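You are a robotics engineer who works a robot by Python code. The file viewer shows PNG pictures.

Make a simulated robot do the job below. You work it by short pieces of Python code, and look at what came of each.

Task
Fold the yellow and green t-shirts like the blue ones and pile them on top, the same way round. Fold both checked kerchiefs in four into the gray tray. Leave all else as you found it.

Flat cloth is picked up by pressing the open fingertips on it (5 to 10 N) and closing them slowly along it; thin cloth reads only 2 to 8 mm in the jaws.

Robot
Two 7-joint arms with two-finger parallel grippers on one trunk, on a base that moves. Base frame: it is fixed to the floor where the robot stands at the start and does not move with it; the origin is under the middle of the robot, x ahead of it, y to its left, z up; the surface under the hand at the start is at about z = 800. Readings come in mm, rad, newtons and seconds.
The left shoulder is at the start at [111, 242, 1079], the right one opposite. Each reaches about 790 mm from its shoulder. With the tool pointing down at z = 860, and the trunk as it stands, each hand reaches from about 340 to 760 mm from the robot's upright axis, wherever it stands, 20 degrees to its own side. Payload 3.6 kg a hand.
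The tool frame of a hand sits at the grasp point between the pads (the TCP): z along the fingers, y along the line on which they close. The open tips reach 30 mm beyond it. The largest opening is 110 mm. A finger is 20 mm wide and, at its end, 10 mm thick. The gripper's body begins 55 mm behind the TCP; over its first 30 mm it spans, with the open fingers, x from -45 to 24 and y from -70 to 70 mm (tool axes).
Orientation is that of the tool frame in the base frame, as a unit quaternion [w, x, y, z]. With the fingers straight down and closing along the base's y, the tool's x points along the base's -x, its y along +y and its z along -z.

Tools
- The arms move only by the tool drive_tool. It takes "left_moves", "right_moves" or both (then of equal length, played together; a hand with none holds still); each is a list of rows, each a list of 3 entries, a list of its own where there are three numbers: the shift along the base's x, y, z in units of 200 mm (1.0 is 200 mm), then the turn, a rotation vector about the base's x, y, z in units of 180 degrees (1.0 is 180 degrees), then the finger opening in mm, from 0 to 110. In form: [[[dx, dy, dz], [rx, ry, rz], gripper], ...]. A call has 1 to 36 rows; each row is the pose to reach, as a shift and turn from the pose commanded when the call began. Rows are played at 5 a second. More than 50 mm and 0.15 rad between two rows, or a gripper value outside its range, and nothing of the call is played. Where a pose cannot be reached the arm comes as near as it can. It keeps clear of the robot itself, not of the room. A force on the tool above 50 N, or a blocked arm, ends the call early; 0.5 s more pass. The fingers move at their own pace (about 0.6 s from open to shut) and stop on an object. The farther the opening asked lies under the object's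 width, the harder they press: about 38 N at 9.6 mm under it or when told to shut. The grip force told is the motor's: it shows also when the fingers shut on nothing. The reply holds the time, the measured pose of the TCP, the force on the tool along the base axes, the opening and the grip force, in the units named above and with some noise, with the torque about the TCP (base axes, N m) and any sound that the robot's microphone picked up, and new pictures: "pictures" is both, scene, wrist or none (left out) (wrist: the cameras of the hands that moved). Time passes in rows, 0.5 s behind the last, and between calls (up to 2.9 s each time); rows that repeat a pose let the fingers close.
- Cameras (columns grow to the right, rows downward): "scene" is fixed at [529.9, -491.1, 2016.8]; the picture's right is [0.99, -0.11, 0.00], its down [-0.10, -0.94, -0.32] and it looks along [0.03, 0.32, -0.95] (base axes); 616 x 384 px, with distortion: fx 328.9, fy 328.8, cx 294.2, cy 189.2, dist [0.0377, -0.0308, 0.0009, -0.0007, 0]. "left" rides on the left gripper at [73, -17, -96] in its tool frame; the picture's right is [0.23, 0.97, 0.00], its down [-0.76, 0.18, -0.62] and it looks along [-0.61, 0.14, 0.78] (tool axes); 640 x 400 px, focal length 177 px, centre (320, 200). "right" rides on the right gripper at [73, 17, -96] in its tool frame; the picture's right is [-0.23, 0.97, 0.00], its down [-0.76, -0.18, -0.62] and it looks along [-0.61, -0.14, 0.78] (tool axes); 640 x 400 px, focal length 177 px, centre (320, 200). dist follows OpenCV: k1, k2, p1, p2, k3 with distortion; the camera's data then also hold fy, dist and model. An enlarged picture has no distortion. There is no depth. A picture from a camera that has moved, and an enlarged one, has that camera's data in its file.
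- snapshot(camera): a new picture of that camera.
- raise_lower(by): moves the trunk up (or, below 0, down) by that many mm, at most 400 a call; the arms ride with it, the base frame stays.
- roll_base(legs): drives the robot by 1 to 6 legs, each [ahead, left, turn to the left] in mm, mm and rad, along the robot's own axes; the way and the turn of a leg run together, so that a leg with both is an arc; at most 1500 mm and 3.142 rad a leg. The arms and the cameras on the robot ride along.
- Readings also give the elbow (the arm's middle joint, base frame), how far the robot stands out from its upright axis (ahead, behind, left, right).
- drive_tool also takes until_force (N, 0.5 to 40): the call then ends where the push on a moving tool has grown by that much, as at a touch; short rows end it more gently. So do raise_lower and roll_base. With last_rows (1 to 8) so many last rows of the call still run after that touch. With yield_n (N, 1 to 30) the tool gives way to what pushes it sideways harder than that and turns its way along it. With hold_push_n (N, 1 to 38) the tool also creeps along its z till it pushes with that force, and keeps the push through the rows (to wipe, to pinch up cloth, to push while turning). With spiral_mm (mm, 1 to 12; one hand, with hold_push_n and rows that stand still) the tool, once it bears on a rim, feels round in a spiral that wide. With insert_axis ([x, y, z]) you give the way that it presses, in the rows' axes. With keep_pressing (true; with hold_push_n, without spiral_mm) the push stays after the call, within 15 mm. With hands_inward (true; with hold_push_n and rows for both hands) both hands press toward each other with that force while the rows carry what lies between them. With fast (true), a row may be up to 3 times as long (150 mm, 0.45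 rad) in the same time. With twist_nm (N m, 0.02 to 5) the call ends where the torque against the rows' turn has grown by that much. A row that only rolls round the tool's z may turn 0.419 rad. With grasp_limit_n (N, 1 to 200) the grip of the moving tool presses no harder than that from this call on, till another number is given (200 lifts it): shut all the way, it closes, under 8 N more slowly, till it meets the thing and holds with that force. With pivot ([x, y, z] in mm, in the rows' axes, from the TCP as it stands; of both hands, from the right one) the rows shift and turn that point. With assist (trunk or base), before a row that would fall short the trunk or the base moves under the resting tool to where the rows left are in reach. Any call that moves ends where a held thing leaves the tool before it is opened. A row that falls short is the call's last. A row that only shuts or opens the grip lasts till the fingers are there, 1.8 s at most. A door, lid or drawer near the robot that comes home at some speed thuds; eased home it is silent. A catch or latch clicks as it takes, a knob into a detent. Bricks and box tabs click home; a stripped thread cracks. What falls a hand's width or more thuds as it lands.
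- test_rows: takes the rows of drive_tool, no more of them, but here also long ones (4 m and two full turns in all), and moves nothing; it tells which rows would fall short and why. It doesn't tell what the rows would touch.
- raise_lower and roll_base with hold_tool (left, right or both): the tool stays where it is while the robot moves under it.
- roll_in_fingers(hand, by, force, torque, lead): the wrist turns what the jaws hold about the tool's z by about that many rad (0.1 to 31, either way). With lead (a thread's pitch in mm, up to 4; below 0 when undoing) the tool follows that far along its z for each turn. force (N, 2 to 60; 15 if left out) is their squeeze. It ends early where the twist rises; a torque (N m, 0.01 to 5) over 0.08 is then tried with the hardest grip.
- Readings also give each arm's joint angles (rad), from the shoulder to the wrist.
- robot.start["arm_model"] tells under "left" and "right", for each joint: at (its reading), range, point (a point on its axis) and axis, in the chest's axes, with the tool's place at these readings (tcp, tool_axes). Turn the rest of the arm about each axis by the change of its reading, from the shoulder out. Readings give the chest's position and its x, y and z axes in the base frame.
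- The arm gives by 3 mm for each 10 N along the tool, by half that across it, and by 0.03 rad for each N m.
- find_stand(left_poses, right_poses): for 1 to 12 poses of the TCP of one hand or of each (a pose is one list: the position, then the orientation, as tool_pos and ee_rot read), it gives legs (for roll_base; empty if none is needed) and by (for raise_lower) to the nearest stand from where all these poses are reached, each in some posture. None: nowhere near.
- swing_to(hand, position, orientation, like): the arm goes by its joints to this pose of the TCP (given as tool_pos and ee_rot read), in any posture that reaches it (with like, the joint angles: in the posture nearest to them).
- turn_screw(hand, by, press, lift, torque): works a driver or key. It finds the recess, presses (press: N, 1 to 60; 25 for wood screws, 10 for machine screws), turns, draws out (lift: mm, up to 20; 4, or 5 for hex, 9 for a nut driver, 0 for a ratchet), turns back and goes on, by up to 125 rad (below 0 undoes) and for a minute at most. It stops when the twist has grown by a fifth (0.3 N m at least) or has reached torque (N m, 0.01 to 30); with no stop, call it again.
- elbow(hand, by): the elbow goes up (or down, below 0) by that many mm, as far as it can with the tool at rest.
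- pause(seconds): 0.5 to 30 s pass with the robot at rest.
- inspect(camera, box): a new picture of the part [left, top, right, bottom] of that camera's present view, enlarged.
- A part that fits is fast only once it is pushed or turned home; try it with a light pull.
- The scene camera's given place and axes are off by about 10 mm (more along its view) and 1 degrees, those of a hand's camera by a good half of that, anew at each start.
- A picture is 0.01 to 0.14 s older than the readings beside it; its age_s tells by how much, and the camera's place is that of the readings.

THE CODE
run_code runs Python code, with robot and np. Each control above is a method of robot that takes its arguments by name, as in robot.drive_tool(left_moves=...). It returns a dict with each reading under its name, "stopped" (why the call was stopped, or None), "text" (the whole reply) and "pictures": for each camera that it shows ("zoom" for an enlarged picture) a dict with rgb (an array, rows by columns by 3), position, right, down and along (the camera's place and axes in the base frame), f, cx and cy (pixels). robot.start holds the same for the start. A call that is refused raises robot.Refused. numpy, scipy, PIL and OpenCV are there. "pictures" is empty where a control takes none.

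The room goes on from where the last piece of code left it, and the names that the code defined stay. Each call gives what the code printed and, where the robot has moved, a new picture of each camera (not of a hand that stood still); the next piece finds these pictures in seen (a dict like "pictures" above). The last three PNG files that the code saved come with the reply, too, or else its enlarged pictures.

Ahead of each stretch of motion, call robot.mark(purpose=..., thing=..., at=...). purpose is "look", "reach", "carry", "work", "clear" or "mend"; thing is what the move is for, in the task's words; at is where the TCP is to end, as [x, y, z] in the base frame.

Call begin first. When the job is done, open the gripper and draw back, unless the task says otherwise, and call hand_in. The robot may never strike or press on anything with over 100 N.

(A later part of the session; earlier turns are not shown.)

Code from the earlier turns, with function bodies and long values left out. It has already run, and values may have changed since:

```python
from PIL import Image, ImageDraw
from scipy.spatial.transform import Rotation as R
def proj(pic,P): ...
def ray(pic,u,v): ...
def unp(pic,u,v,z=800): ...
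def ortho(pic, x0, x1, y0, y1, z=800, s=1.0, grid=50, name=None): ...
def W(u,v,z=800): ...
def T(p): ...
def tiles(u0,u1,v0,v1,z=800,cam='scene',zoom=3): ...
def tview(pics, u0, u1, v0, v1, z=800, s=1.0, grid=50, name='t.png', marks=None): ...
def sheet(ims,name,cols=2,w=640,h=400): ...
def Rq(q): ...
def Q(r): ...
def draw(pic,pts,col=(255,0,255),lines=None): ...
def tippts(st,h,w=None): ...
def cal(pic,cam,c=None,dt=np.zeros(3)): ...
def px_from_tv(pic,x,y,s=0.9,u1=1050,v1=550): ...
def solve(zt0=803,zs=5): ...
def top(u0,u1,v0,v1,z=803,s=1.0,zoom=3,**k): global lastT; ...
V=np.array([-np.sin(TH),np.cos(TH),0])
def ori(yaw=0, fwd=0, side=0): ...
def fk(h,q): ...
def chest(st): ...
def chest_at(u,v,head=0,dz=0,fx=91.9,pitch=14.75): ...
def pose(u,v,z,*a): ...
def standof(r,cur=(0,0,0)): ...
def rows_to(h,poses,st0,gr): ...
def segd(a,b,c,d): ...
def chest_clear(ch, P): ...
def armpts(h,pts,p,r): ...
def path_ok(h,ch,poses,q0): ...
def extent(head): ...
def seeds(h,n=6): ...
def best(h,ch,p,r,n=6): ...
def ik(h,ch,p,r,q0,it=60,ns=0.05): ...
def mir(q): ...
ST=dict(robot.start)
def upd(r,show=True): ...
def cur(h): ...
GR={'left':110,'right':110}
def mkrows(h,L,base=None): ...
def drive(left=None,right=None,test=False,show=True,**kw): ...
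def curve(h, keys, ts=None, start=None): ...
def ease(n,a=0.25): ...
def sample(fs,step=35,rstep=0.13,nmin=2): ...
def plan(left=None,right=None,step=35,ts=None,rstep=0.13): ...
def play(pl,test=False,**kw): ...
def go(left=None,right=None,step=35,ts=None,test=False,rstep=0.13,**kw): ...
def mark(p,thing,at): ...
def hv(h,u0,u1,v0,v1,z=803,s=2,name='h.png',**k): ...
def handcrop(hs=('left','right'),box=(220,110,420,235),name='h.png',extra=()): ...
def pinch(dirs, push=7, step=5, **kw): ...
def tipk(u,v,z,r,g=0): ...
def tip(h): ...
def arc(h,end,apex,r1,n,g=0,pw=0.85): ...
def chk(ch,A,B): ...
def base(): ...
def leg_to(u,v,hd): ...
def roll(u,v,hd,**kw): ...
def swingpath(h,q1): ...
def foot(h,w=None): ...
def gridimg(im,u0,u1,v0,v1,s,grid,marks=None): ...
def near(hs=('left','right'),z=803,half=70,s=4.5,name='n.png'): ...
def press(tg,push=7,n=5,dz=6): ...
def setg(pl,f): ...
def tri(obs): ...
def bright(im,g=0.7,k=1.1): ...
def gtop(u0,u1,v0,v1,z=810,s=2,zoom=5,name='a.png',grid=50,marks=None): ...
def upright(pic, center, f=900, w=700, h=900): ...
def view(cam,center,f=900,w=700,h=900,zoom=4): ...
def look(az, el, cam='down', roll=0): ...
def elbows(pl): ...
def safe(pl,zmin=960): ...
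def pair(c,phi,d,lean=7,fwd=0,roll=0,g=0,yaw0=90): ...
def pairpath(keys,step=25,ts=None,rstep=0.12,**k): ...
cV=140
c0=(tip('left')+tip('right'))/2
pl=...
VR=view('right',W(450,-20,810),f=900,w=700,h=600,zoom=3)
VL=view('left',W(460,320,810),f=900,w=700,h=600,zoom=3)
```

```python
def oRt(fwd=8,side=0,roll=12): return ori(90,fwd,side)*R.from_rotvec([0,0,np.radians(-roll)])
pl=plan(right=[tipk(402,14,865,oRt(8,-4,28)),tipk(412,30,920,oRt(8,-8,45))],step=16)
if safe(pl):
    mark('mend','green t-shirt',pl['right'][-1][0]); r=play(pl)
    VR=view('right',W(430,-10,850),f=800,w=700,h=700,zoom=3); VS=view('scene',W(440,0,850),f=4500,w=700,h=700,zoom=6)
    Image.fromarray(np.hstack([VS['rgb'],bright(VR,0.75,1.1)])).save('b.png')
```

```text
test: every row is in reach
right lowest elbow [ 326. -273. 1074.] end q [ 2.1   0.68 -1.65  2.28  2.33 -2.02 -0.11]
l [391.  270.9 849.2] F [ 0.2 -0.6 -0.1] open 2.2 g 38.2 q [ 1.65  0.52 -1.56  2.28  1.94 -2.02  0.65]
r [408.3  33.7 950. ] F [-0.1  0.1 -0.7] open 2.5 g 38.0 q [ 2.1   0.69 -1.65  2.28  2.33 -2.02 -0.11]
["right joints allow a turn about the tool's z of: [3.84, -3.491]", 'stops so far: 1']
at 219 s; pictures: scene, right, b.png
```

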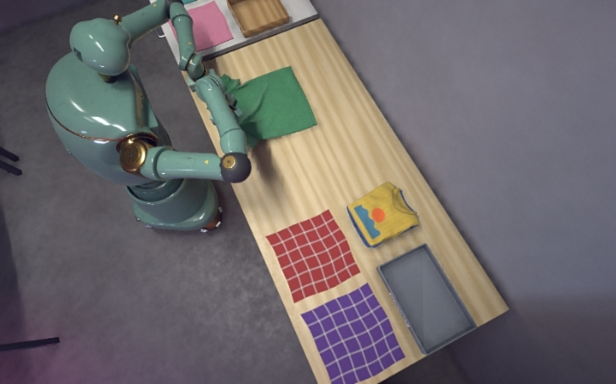

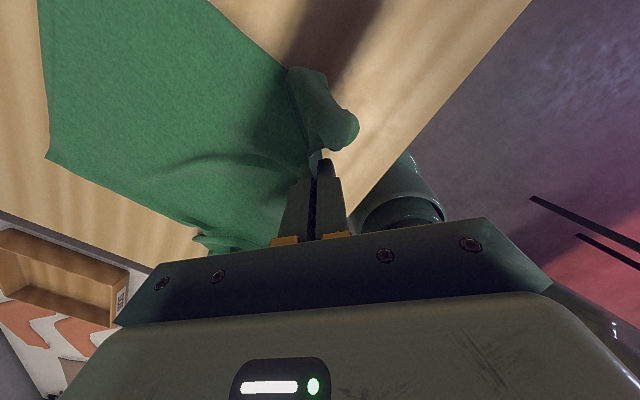

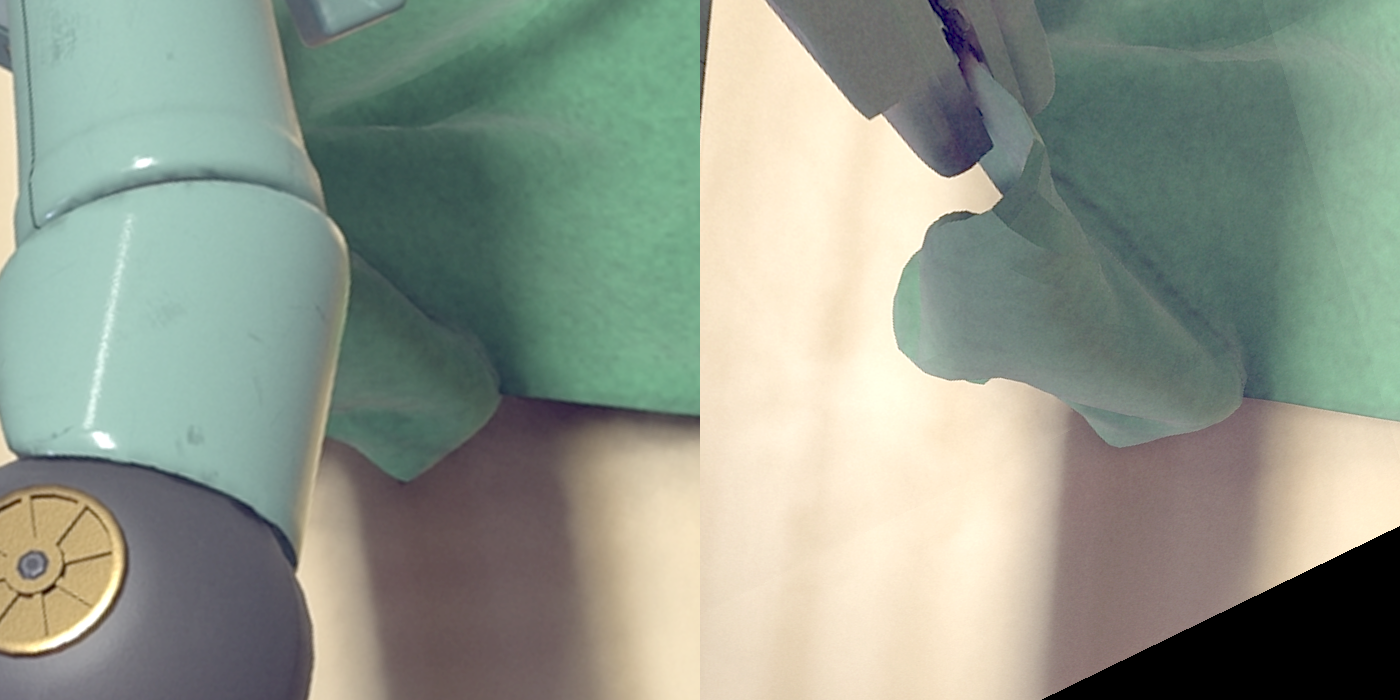

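```python
for z_ in(815,830,845): print([T(unp(VR,*p,z_)).round() for p in((195,300),(260,375),(420,445))])
pl=plan(right=[tipk(408,45,893,oRt(8,-8,45)),tipk(398,80,850,oRt(8,-6,40)),tipk(390,92,824,oRt(8,-4,30))],step=12)
if safe(pl):
    mark('mend','green t-shirt',pl['right'][-1][0]); r=play(pl)
    VR=view('right',W(430,20,815),f=700,w=700,h=700,zoom=3); VS=view('scene',W(440,20,820),f=4000,w=700,h=700,zoom=6)
    Image.fromarray(np.hstack([VS['rgb'],bright(VR,0.75,1.1)])).save('b.png')
```

```text
[array([383.,   2., 815.]), array([404., -19., 815.]), array([453., -35., 815.])]
[array([386.,   1., 830.]), array([406., -19., 830.]), array([452., -34., 830.])]
[array([389.,  -0., 845.]), array([407., -18., 845.]), array([450., -33., 845.])]
test: every row is in reach
right lowest elbow [ 392. -177. 1085.] end q [ 1.87  0.5  -1.75  2.29  1.95 -1.85  0.29]
l [391.  271.2 849.1] F [ 0.2 -0.3 -0.1] open 2.2 g 37.7 q [ 1.65  0.52 -1.56  2.28  1.94 -2.02  0.65]
r [385.9  94.6 853.5] F [ 0.  -0.2  0.1] open 2.5 g 38.7 q [ 1.88  0.49 -1.76  2.3   1.94 -1.84  0.29]
["right joints allow a turn about the tool's z of: [2.793, -3.84]", 'stops so far: 1']
at 223 s; pictures: scene, right, b.png
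```

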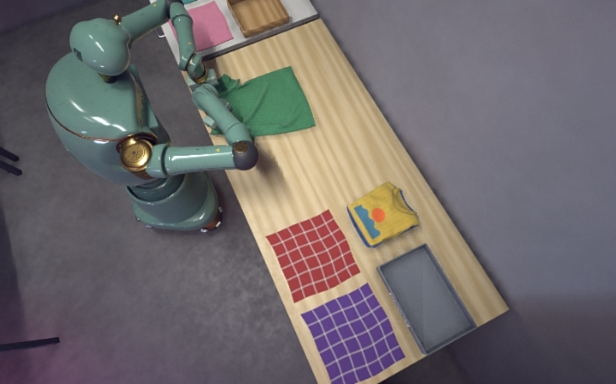

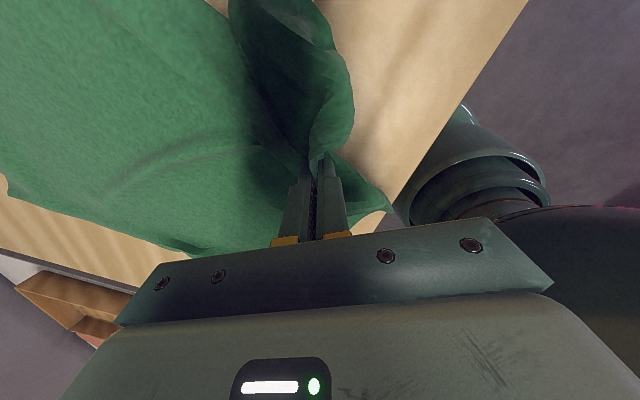

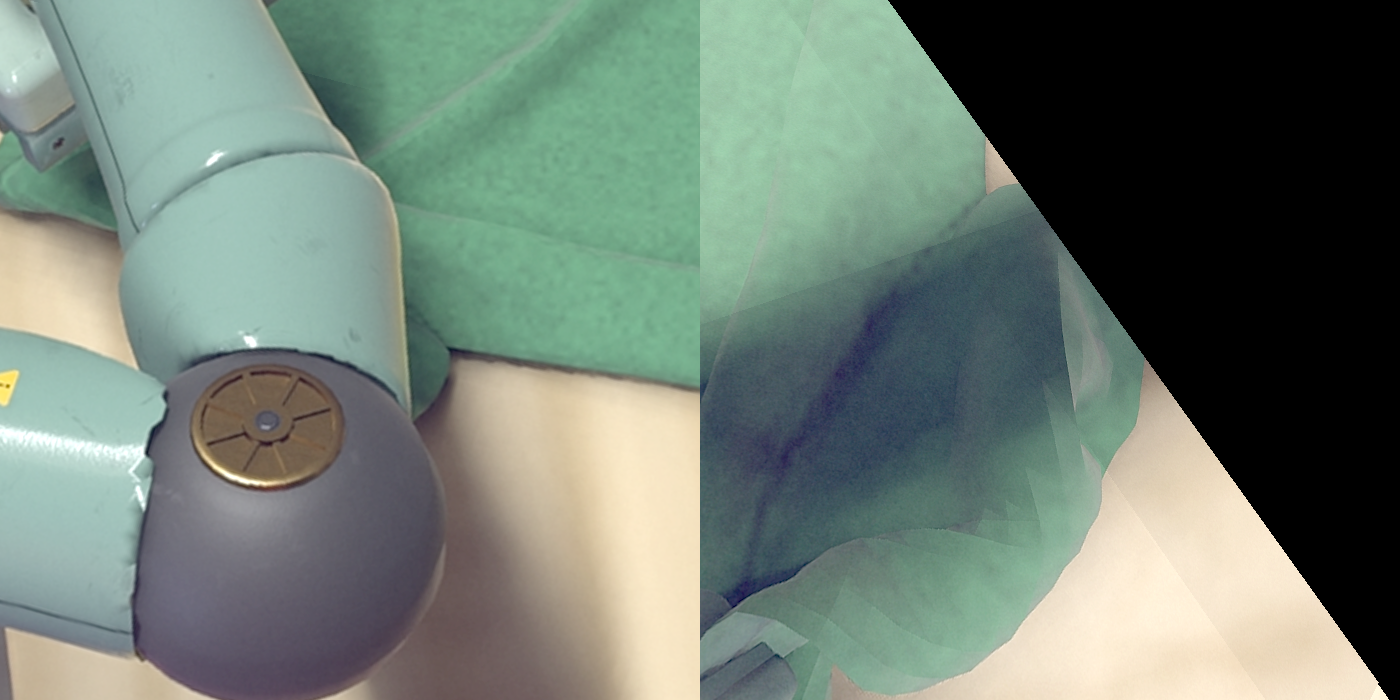

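```python
z=cal(robot.inspect(camera='right',box=[190,0,450,190])['pictures']['zoom'],'right')
sheet([bright(z,0.55,1.15)],'a.png',cols=1,w=1200,h=880)
b=(320,540,-60,160); Image.fromarray(gridimg(bright(tview([cal(robot.snapshot(camera='right')['pictures']['right'],'right'),z],*b,820,3.5,name=None),0.55,1.15),*b,3.5,20)).save('b.png')
```

```text
at 223 s; pictures: a.png, b.png
```

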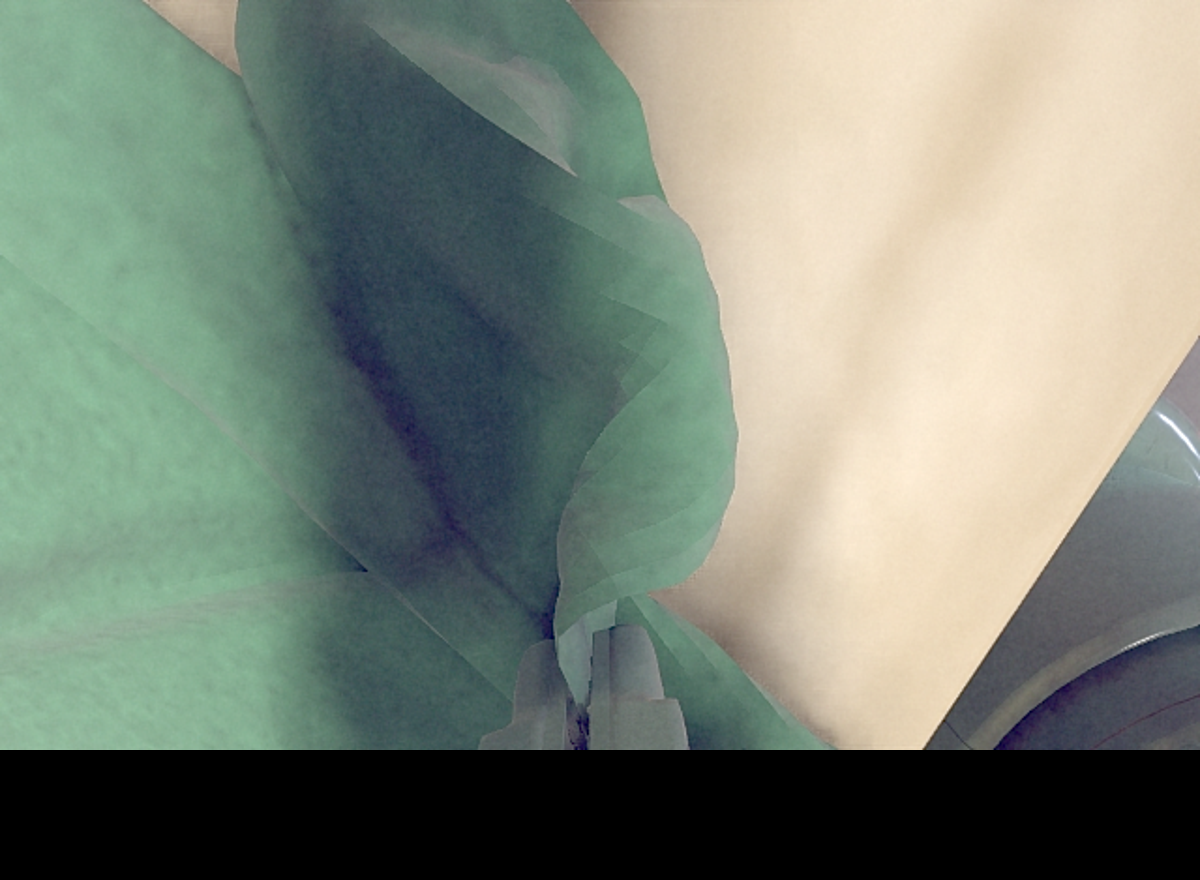

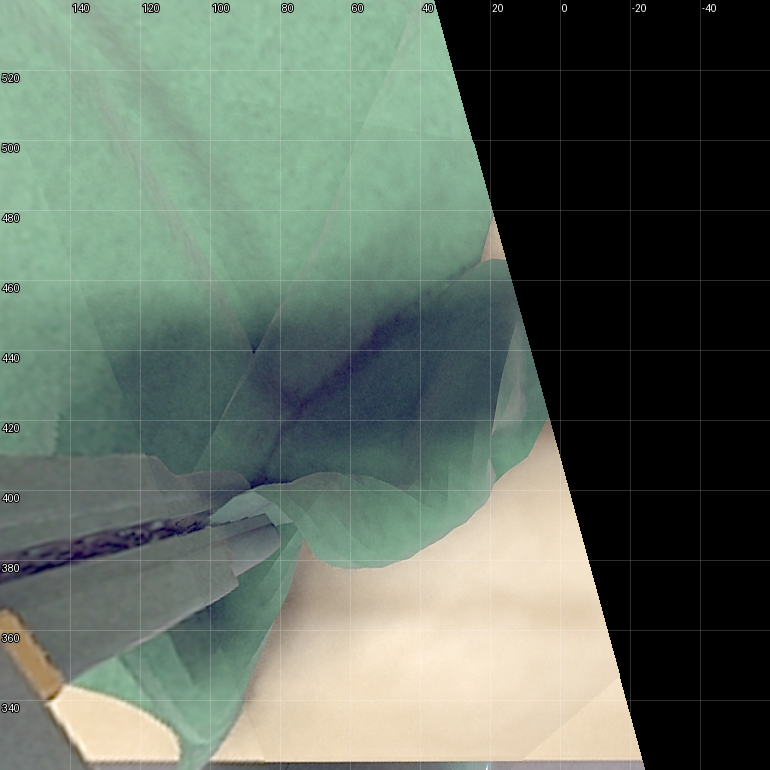

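```python
P=pair((350,cV,816),0,131,0,2,8)
pl=plan(left=[tipk(388,271,818,P['left'][1]),P['left']],right=[tipk(385,14,822,oRt(4,0,20)),P['right']],ts=[.6,1],step=12)
if safe(pl):
    mark('mend','green t-shirt',pl['right'][-1][0]); r=play(pl)
    gtop(280,860,-180,460,805,1.6,5)
    handcrop(box=(60,0,580,300))
```

```text
test: every row is in reach
left lowest elbow [ 391.  559. 1029.] end q [ 1.66  0.51 -1.59  2.35  2.01 -1.97  0.78]
right lowest elbow [ 329. -271. 1075.] end q [ 1.85  0.88 -1.79  2.48  1.92 -1.73  0.42]
l [349.  270.4 846.1] F [ 0.6 -0.   0.1] open 2.2 g 38.5 q [ 1.66  0.5  -1.58  2.35  2.02 -1.98  0.8 ]
r [349.3   8.9 846.4] F [0.1 0.1 0. ] open 2.5 g 38.2 q [ 1.85  0.89 -1.78  2.49  1.94 -1.74  0.42]
["left joints allow a turn about the tool's z of: [4.189, -2.443]", "right joints allow a turn about the tool's z of: [2.618, -4.014]", 'stops so far: 1']
at 228 s; pictures: scene, right, left, a.png, h.png
```

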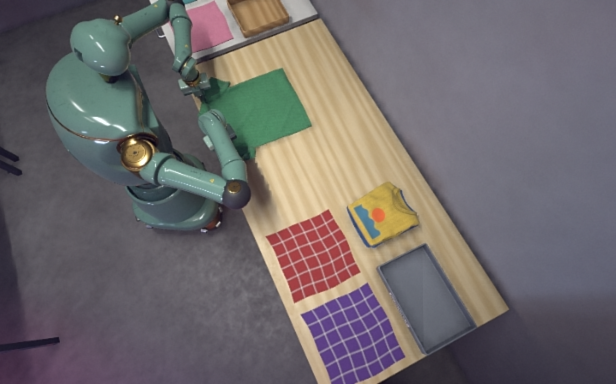

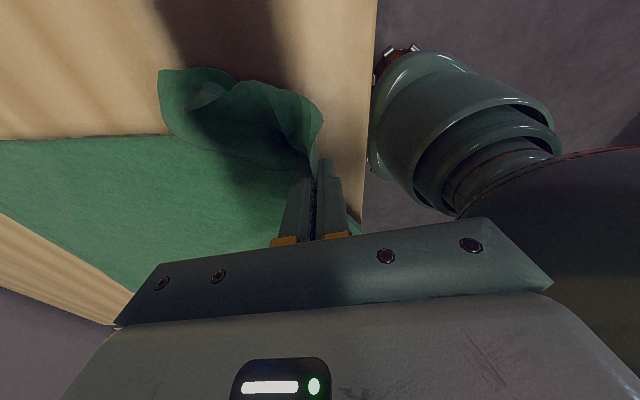

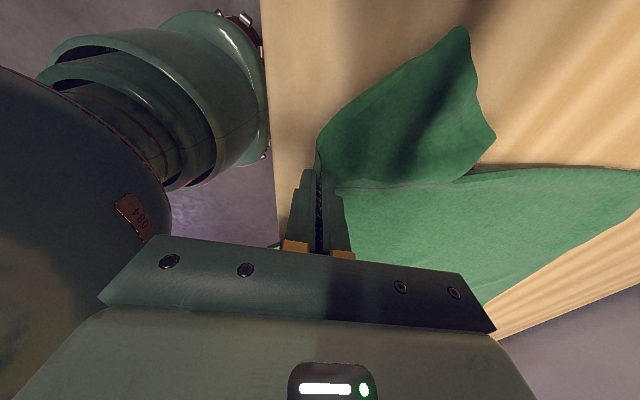

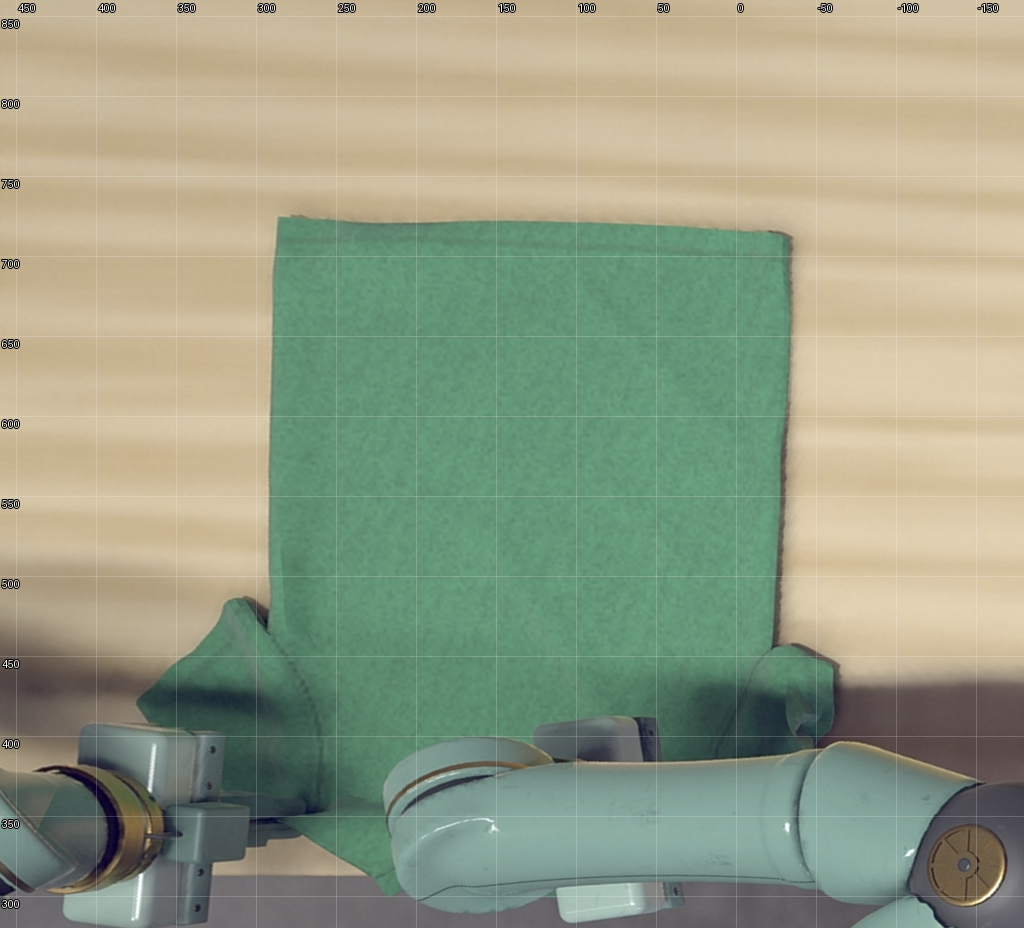

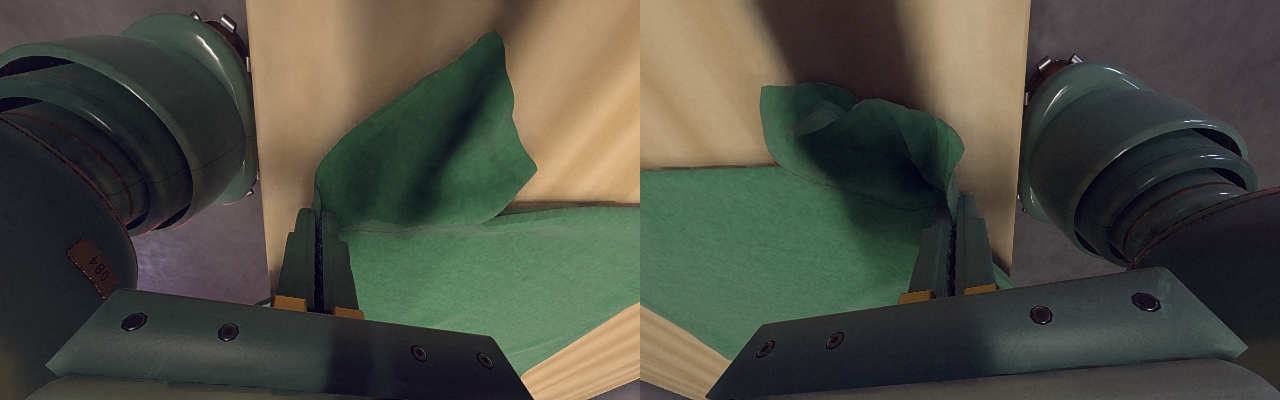

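```python
pl=plan(left=[tipk(342,271,817,P['left'][1],22),tipk(340,271,850,P['left'][1],30),tipk(470,230,930,ori(-60),30)],
        right=[tipk(342,9,817,P['right'][1],22),tipk(342,5,850,P['right'][1],30),tipk(405,-95,880,ori(90,0,18),60)],ts=[.25,.45,1],step=30)
if safe(pl):
    mark('clear','green t-shirt',pl['right'][-1][0]); r=play(pl)
    gtop(280,860,-180,460,805,1.6,5)
    VR=view('right',W(400,-40,815),f=1300,w=1000,h=800,zoom=4); Image.fromarray(bright(VR,0.75,1.1)).save('b.png')
```

```text
test: right hand would fall short: row 5, 6, 7, 8, 9 (row 5: joint 4 at its end (1 is at the shoulder); short by 5.0 mm and 0.0 rad; another posture of the arm reaches the last pose; with assist the robot looks for a place from which the rows are in reach)
left lowest elbow [ 394.  555. 1030.] end q [ 2.    0.36 -1.55  1.8   2.4  -1.98  1.06]
right lowest elbow [ 324. -276. 1081.] end q [ 2.64  1.31 -2.44  2.22  2.31 -1.4  -0.43]
at 228 s; pictures: scene
```

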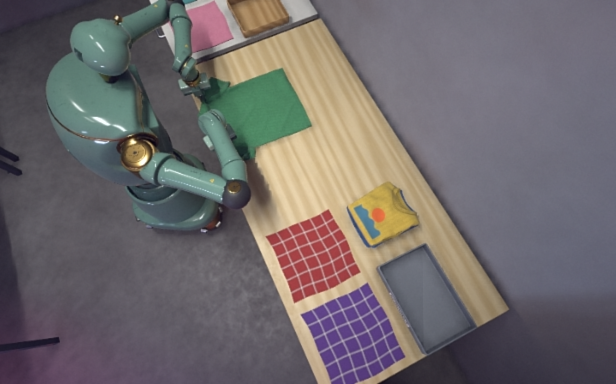

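```python
rL=ori(-90,-6,0); rR=ori(90,-6,0)
pl=plan(left=[tipk(345,271,817,rL,22),tipk(345,271,850,rL,30),tipk(470,230,930,ori(-60),30)],
        right=[tipk(345,9,817,rR,22),tipk(348,5,850,rR,30),tipk(410,-95,880,ori(90,0,18),60)],ts=[.25,.45,1],step=30)
if safe(pl):
    mark('clear','green t-shirt',pl['right'][-1][0]); r=play(pl)
    gtop(280,860,-180,460,805,1.6,5)
    VR=view('right',W(400,-40,815),f=1300,w=1000,h=800,zoom=4); Image.fromarray(bright(VR,0.75,1.1)).save('b.png')
```

```text
test: every row is in reach
left lowest elbow [ 394.  555. 1030.] end q [ 2.01  0.36 -1.55  1.8   2.4  -1.98  1.06]
right lowest elbow [ 323. -277. 1077.] end q [ 1.88  1.38 -1.59  2.2   2.3  -1.63 -0.29]
l [470.4 229.5 959. ] F [ 0.4 -0.4  0. ] open 28.2 g 0.0 q [ 2.    0.36 -1.54  1.79  2.4  -1.98  1.05]
r [ 409.5 -104.3  908.5] F [-0.1 -0.2  0.2] open 58.5 g 0.1 q [ 1.87  1.38 -1.57  2.21  2.3  -1.63 -0.29]
["left joints allow a turn about the tool's z of: [4.712, -2.793]", "right joints allow a turn about the tool's z of: [3.316, -2.793]", 'stops so far: 1']
at 231 s; pictures: scene, right, left, a.png, b.png
```

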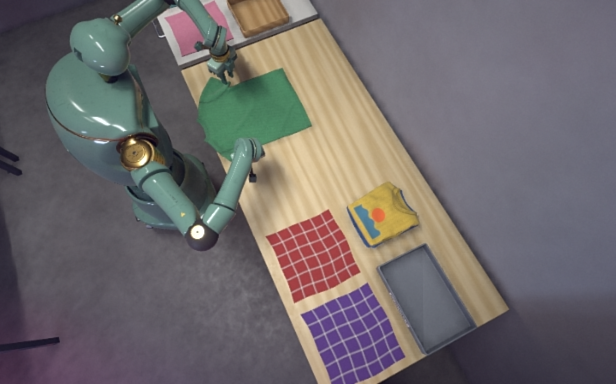

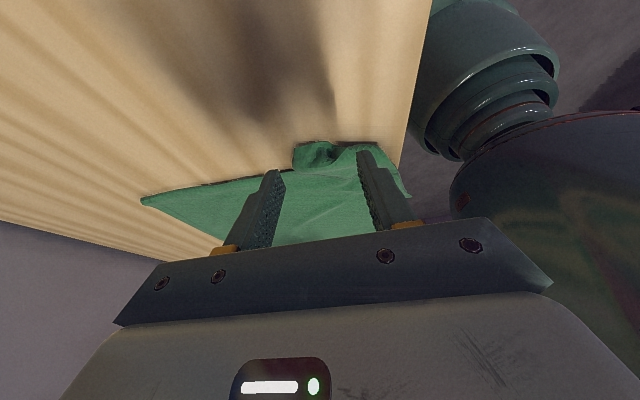

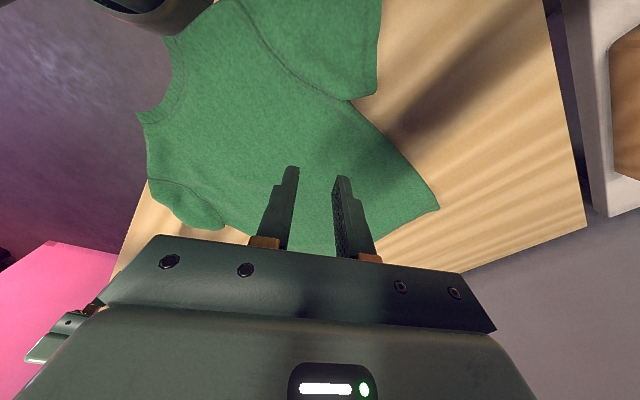

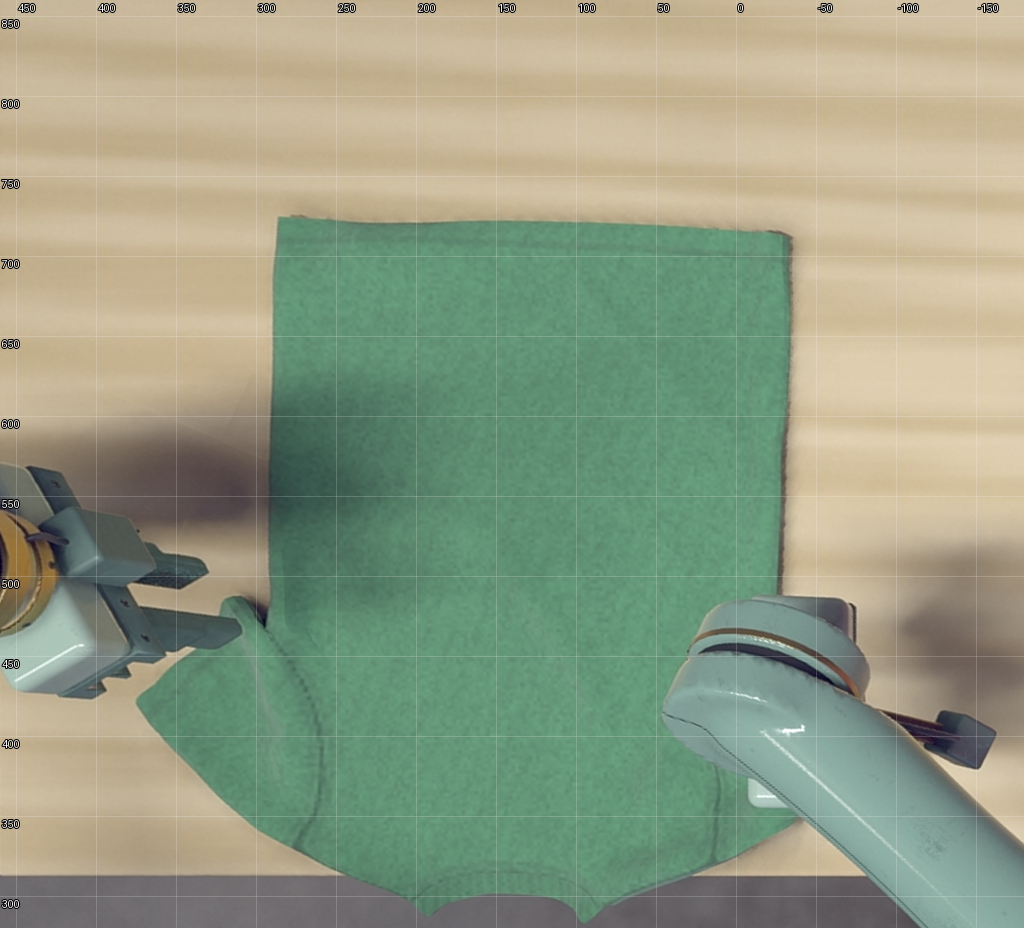

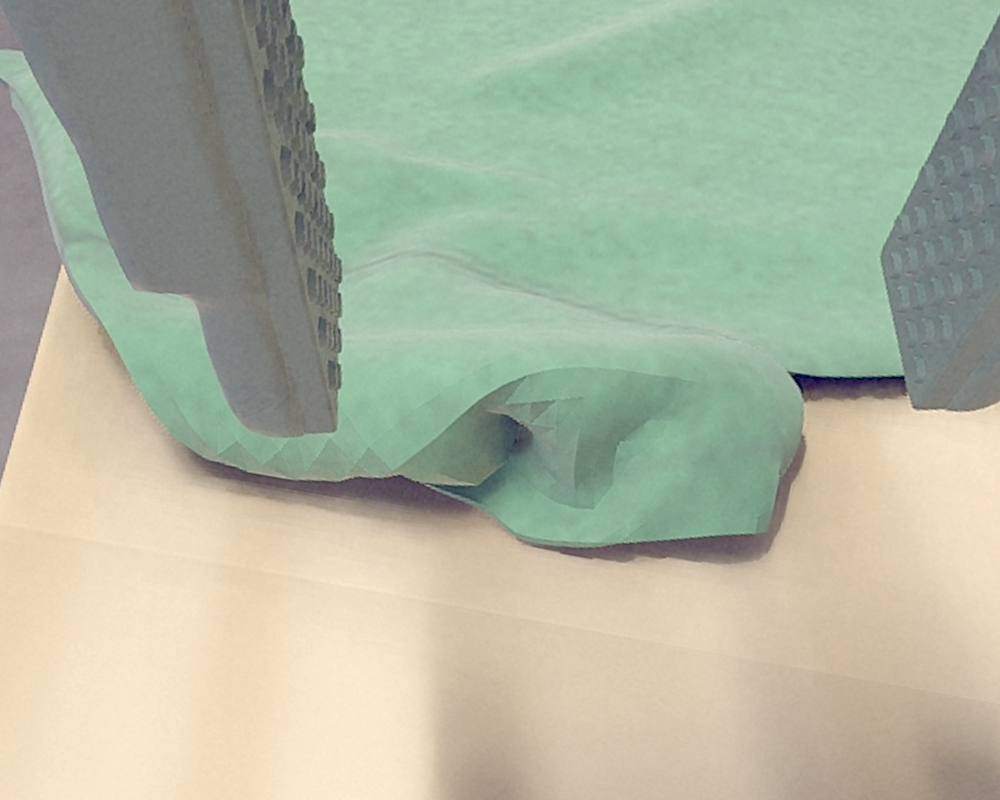

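```python
qLs=ST['left_joint angles']; qRs=[1.9,0.8,-1.7,2.0,2.1,-1.7,1.4]
def chk2(ch,A,B):
    e1,c1,o1=path_ok('left',ch,A,[1.9,0.6,-1.7,1.7,2.1,-1.7,1.4]); e2,c2,o2=path_ok('right',ch,B,qRs)
    dd=min(np.linalg.norm(a[1][:,None]-b[1][None],axis=2).min() for a,b in zip(o1,o2))
    return f'{e1:3.0f},{e2:3.0f} c{min(c1,c2):3.0f} d{dd:3.0f}'
k2=lambda *a: tipk(*a)[:2]
RFl=[k2(698,-10,800,ori(0,12)),k2(698,30,850,ori(0,12,-20)),k2(698,70,822,ori(0,12,-40))]; RFr=[k2(408,-45,800,ori()),k2(408,50,900,ori()),k2(408,150,822,ori(0,0,-10))]
LFr=[k2(703,268,800,ori(0,12)),k2(703,228,850,ori(0,12,20)),k2(703,188,822,ori(0,12,40))]; LFl=[k2(412,350,800,ori()),k2(412,230,900,ori()),k2(412,110,822,ori(0,0,10))]
HL=[k2(695,192,803,ori(-90,0,-7)),k2(560,198,990,ori(-90,0,-7)),k2(420,202,826,ori(-90,10,-7))]; HR=[k2(692,62,803,ori(90,0,7)),k2(560,68,990,ori(90,0,7)),k2(420,72,826,ori(90,10,7))]
for u0,v0,hd in((50,135,0),(50,170,-15),(50,150,-10),(50,130,-10),(50,100,15),(50,120,10),(50,140,10),(60,135,0),(40,170,-10),(40,100,10)):
    ch=chest_at(u0,v0,hd); print(u0,v0,hd,'RF',chk2(ch,RFl,RFr),'| LF',chk2(ch,LFl,LFr),'| H',chk2(ch,HL,HR))
b=(320,500,-110,70); Image.fromarray(gridimg(bright(tview([cal(robot.snapshot(camera='right')['pictures']['right'],'right'),cal(robot.inspect(camera='right',box=[270,120,430,220])['pictures']['zoom'],'right')],*b,806,4.5,name=None),0.75,1.1),*b,4.5,10)).save('b.png')
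```

```text
50 135 0 RF  46,  0 c 42 d200 | LF   0, 39 c 45 d192 | H   0,  0 c 58 d137
50 170 -15 RF   0,  0 c 52 d225 | LF  49,162 c 21 d132 | H  30,321 c 57 d137
50 150 -10 RF   0,  0 c 54 d212 | LF  31,126 c 28 d164 | H  19,  0 c 56 d137
50 130 -10 RF   0,  0 c 51 d216 | LF  32,151 c 24 d165 | H  31,  0 c 63 d137
50 100 15 RF 172, 45 c 20 d138 | LF   0,  0 c 53 d226 | H  18, 27 c 55 d137
50 120 10 RF 137, 29 c 26 d167 | LF   0,  0 c 56 d217 | H   0, 16 c 54 d137
50 140 10 RF 161, 33 c 22 d168 | LF   0,  0 c 53 d214 | H   5, 28 c 62 d137
60 135 0 RF  38,  0 c 32 d206 | LF   0, 31 c 36 d199 | H   0,  0 c 49 d137
40 170 -10 RF  12,  0 c 67 d199 | LF  18,109 c 41 d153 | H   0,  0 c 53 d137
40 100 10 RF 118, 14 c 39 d156 | LF   0,  8 c 69 d215 | H 319,  0 c 54 d137
at 231 s; pictures: b.png
```

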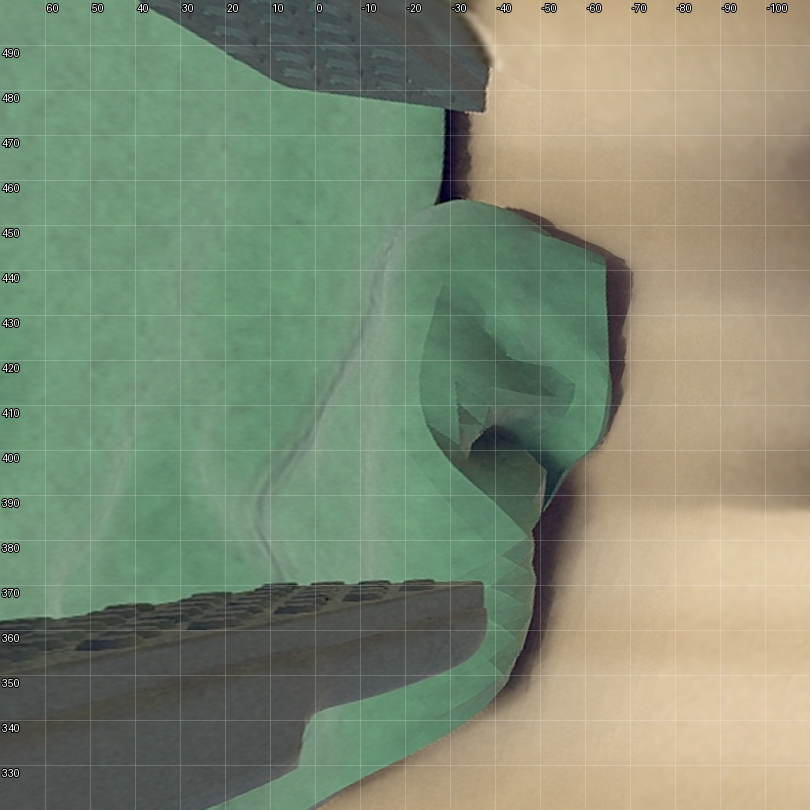

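```python
mark('reach','green t-shirt',W(407,-52,850))
roll(52,140,-9)
oF=ori(0,12)
pl=plan(left=[tipk(680,-8,860,oF,30),tipk(696,-24,822,oF,30)],right=[tipk(407,-70,875,ori(10),30),tipk(407,-53,832,ori(),30)],ts=[.78,1])
if safe(pl):
    r=play(pl); near(z=805)
```

```text
l [530.6 106.4 958.9] F [ 0.5 -0.2 -0.3] open 28.2 g 0.0 q [ 2.    0.36 -1.54  1.8   2.4  -1.98  1.05]
r [ 421.2 -215.   907.9] F [ 0.  -0.5  0.1] open 58.5 g 0.1 q [ 1.87  1.38 -1.58  2.21  2.3  -1.63 -0.29]
['stops so far: 1']
base [ 56.2 138.6  -9. ] chest [ 147.  124. 1084.]
test: every row is in reach
left lowest elbow [ 475.  205. 1066.] end q [ 1.8  -0.27 -1.74  0.6   1.99 -1.61  1.53]
right lowest elbow [ 172. -428. 1082.] end q [ 2.04  0.67 -1.9   2.34  2.02 -1.57  1.95]
l [688.8 -23.7 851.1] F [-0.1 -0.4  0. ] open 28.2 g 0.1 q [ 1.8  -0.27 -1.74  0.6   1.98 -1.62  1.54]
r [406.9 -52.5 862.4] F [0.2 0.2 0.2] open 30.2 g 0.1 q [ 2.05  0.67 -1.9   2.35  2.02 -1.56  1.96]
["left joints allow a turn about the tool's z of: [4.538, -1.571]", "right joints allow a turn about the tool's z of: [1.396, -5.585]", 'stops so far: 1']
at 236 s; pictures: scene, right, left, n.png
```

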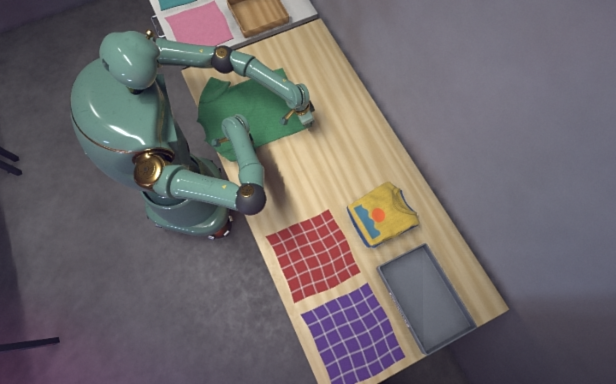

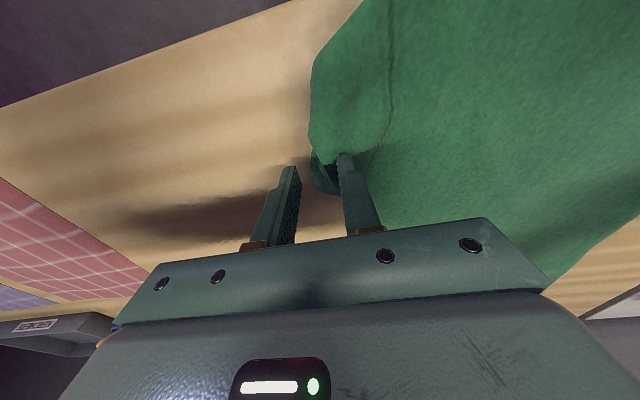

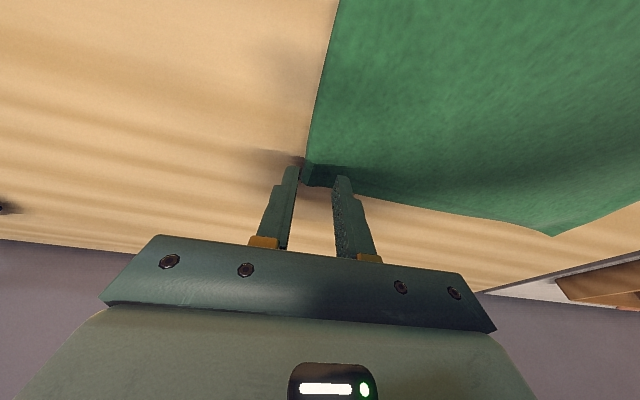

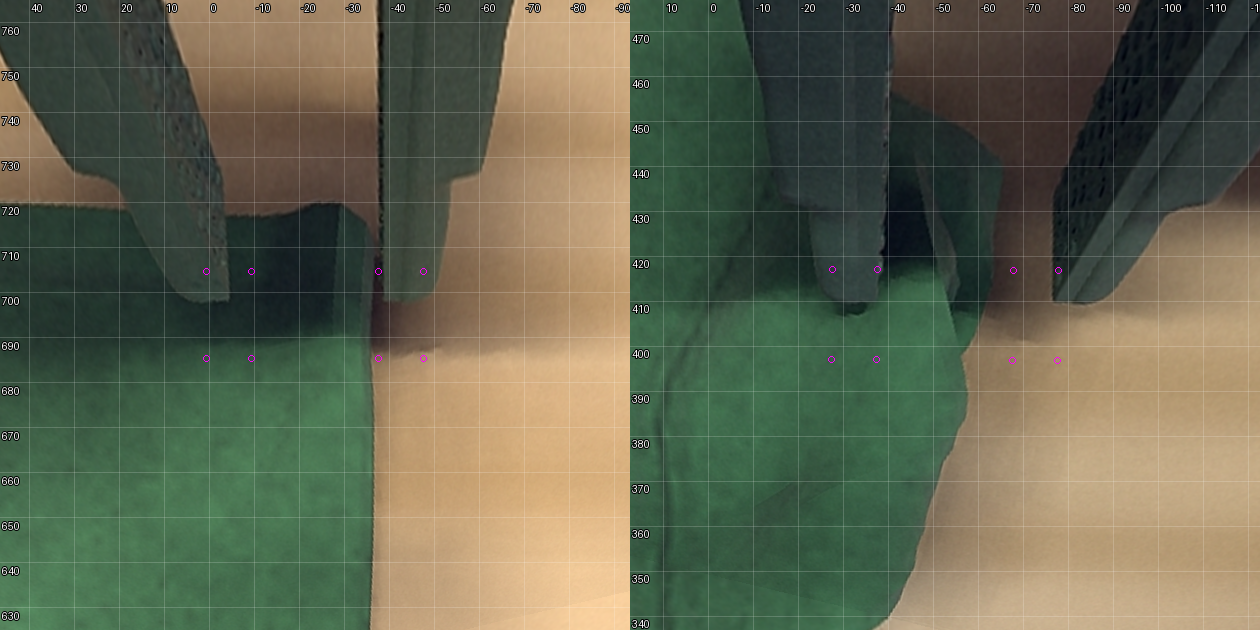

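```python
GR['left']=28; GR['right']=30
press({'left':(697,-25,802,oF),'right':(412,-50,802,ori())},push=7,n=6)
mark('work','green t-shirt',W(412,-37,832))
r=pinch({'left':V,'right':V},step=4)
handcrop()
```

```text
l [692.6 -24.4 831.6] F [ 0.4 -0.8  6.6] open 28.2 g 0.0 q [ 1.75 -0.32 -1.74  0.49  1.95 -1.58  1.46]
r [411.7 -50.  832.3] F [ 0.1 -1.2  7. ] open 30.0 g 0.0 q [ 1.96  0.66 -1.93  2.31  1.9  -1.53  1.94]
["left joints allow a turn about the tool's z of: [4.363, -1.571]", "right joints allow a turn about the tool's z of: [1.047, -5.585]", 'stops so far: 1']
l [692.2 -13.2 831.4] F [-0.5 -0.9  7.4] open 3.2 g 34.5 q [ 1.76 -0.23 -1.74  0.63  1.94 -1.57  1.52]
r [411.6 -37.  832.1] F [ 0.4 -1.8  7.7] open 2.8 g 35.0 q [ 1.96  0.6  -1.93  2.3   1.91 -1.53  1.98]
["left joints allow a turn about the tool's z of: [4.538, -1.571]", "right joints allow a turn about the tool's z of: [1.047, -5.585]", 'stops so far: 1']
at 240 s; pictures: scene, right, left, h.png
```

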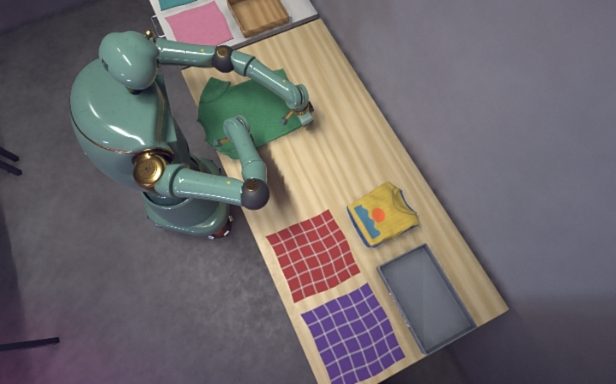

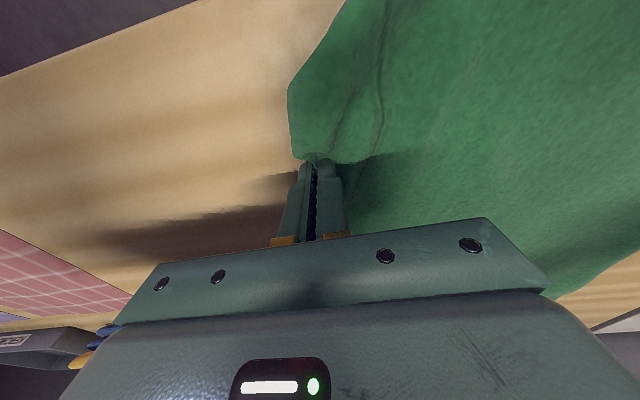

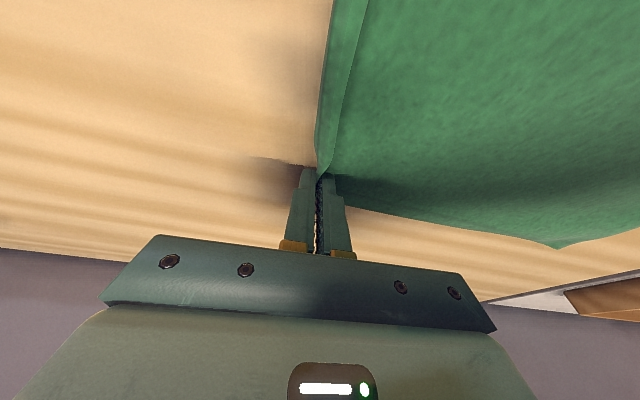

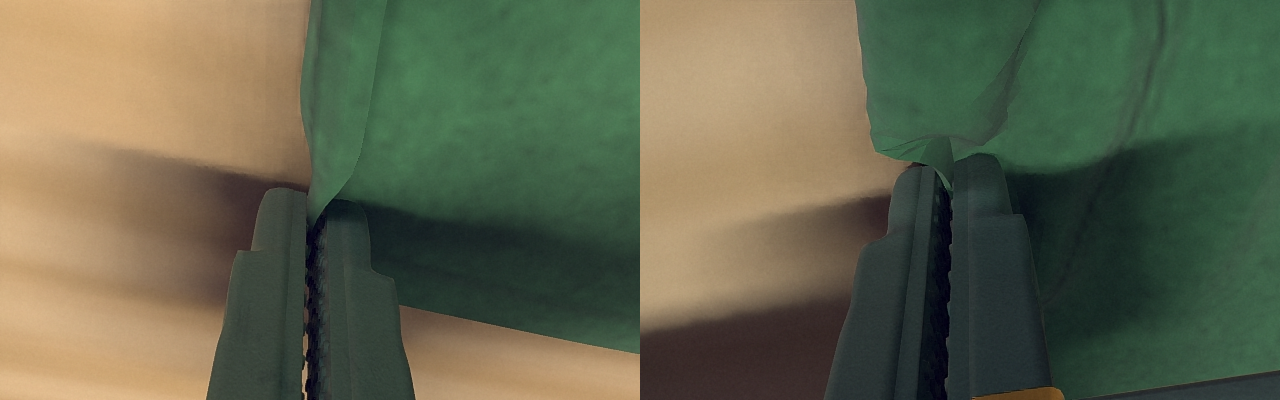

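```python
pl={'left':arc('left',(699,77,822),38,ori(0,12,-42),20),'right':arc('right',(416,140,822),88,ori(0,0,-14),20)}
for i,(p,r_,g) in enumerate(pl['right'][:8]): pl['right'][i]=(p-V*12*np.sin(np.pi*(i+1)/8.5),r_,g)
if safe(pl):
    mark('work','green t-shirt',pl['right'][-1][0]); r=play(pl)
    gtop(270,790,-120,440,805,1.8,5); handcrop(box=(100,20,540,295))
```

```text
test: every row is in reach
left lowest elbow [ 489.  458. 1004.] end q [ 1.54  0.56 -1.44  1.46  1.81 -0.91  1.18]
right lowest elbow [ 367. -316. 1112.] end q [ 2.12 -0.22 -1.93  1.77  2.32 -1.61  2.19]
l [694.6  98.  840.4] F [0.  0.1 0.6] open 3.0 g 33.8 q [ 1.54  0.56 -1.44  1.46  1.81 -0.92  1.18]
r [416.4 146.9 849.3] F [0.  0.3 0.2] open 2.8 g 35.6 q [ 2.14 -0.22 -1.94  1.78  2.32 -1.6   2.18]
["left joints allow a turn about the tool's z of: [4.189, -2.618]", "right joints allow a turn about the tool's z of: [1.222, -5.934]", 'stops so far: 1']
at 245 s; pictures: scene, right, left, a.png, h.png
```

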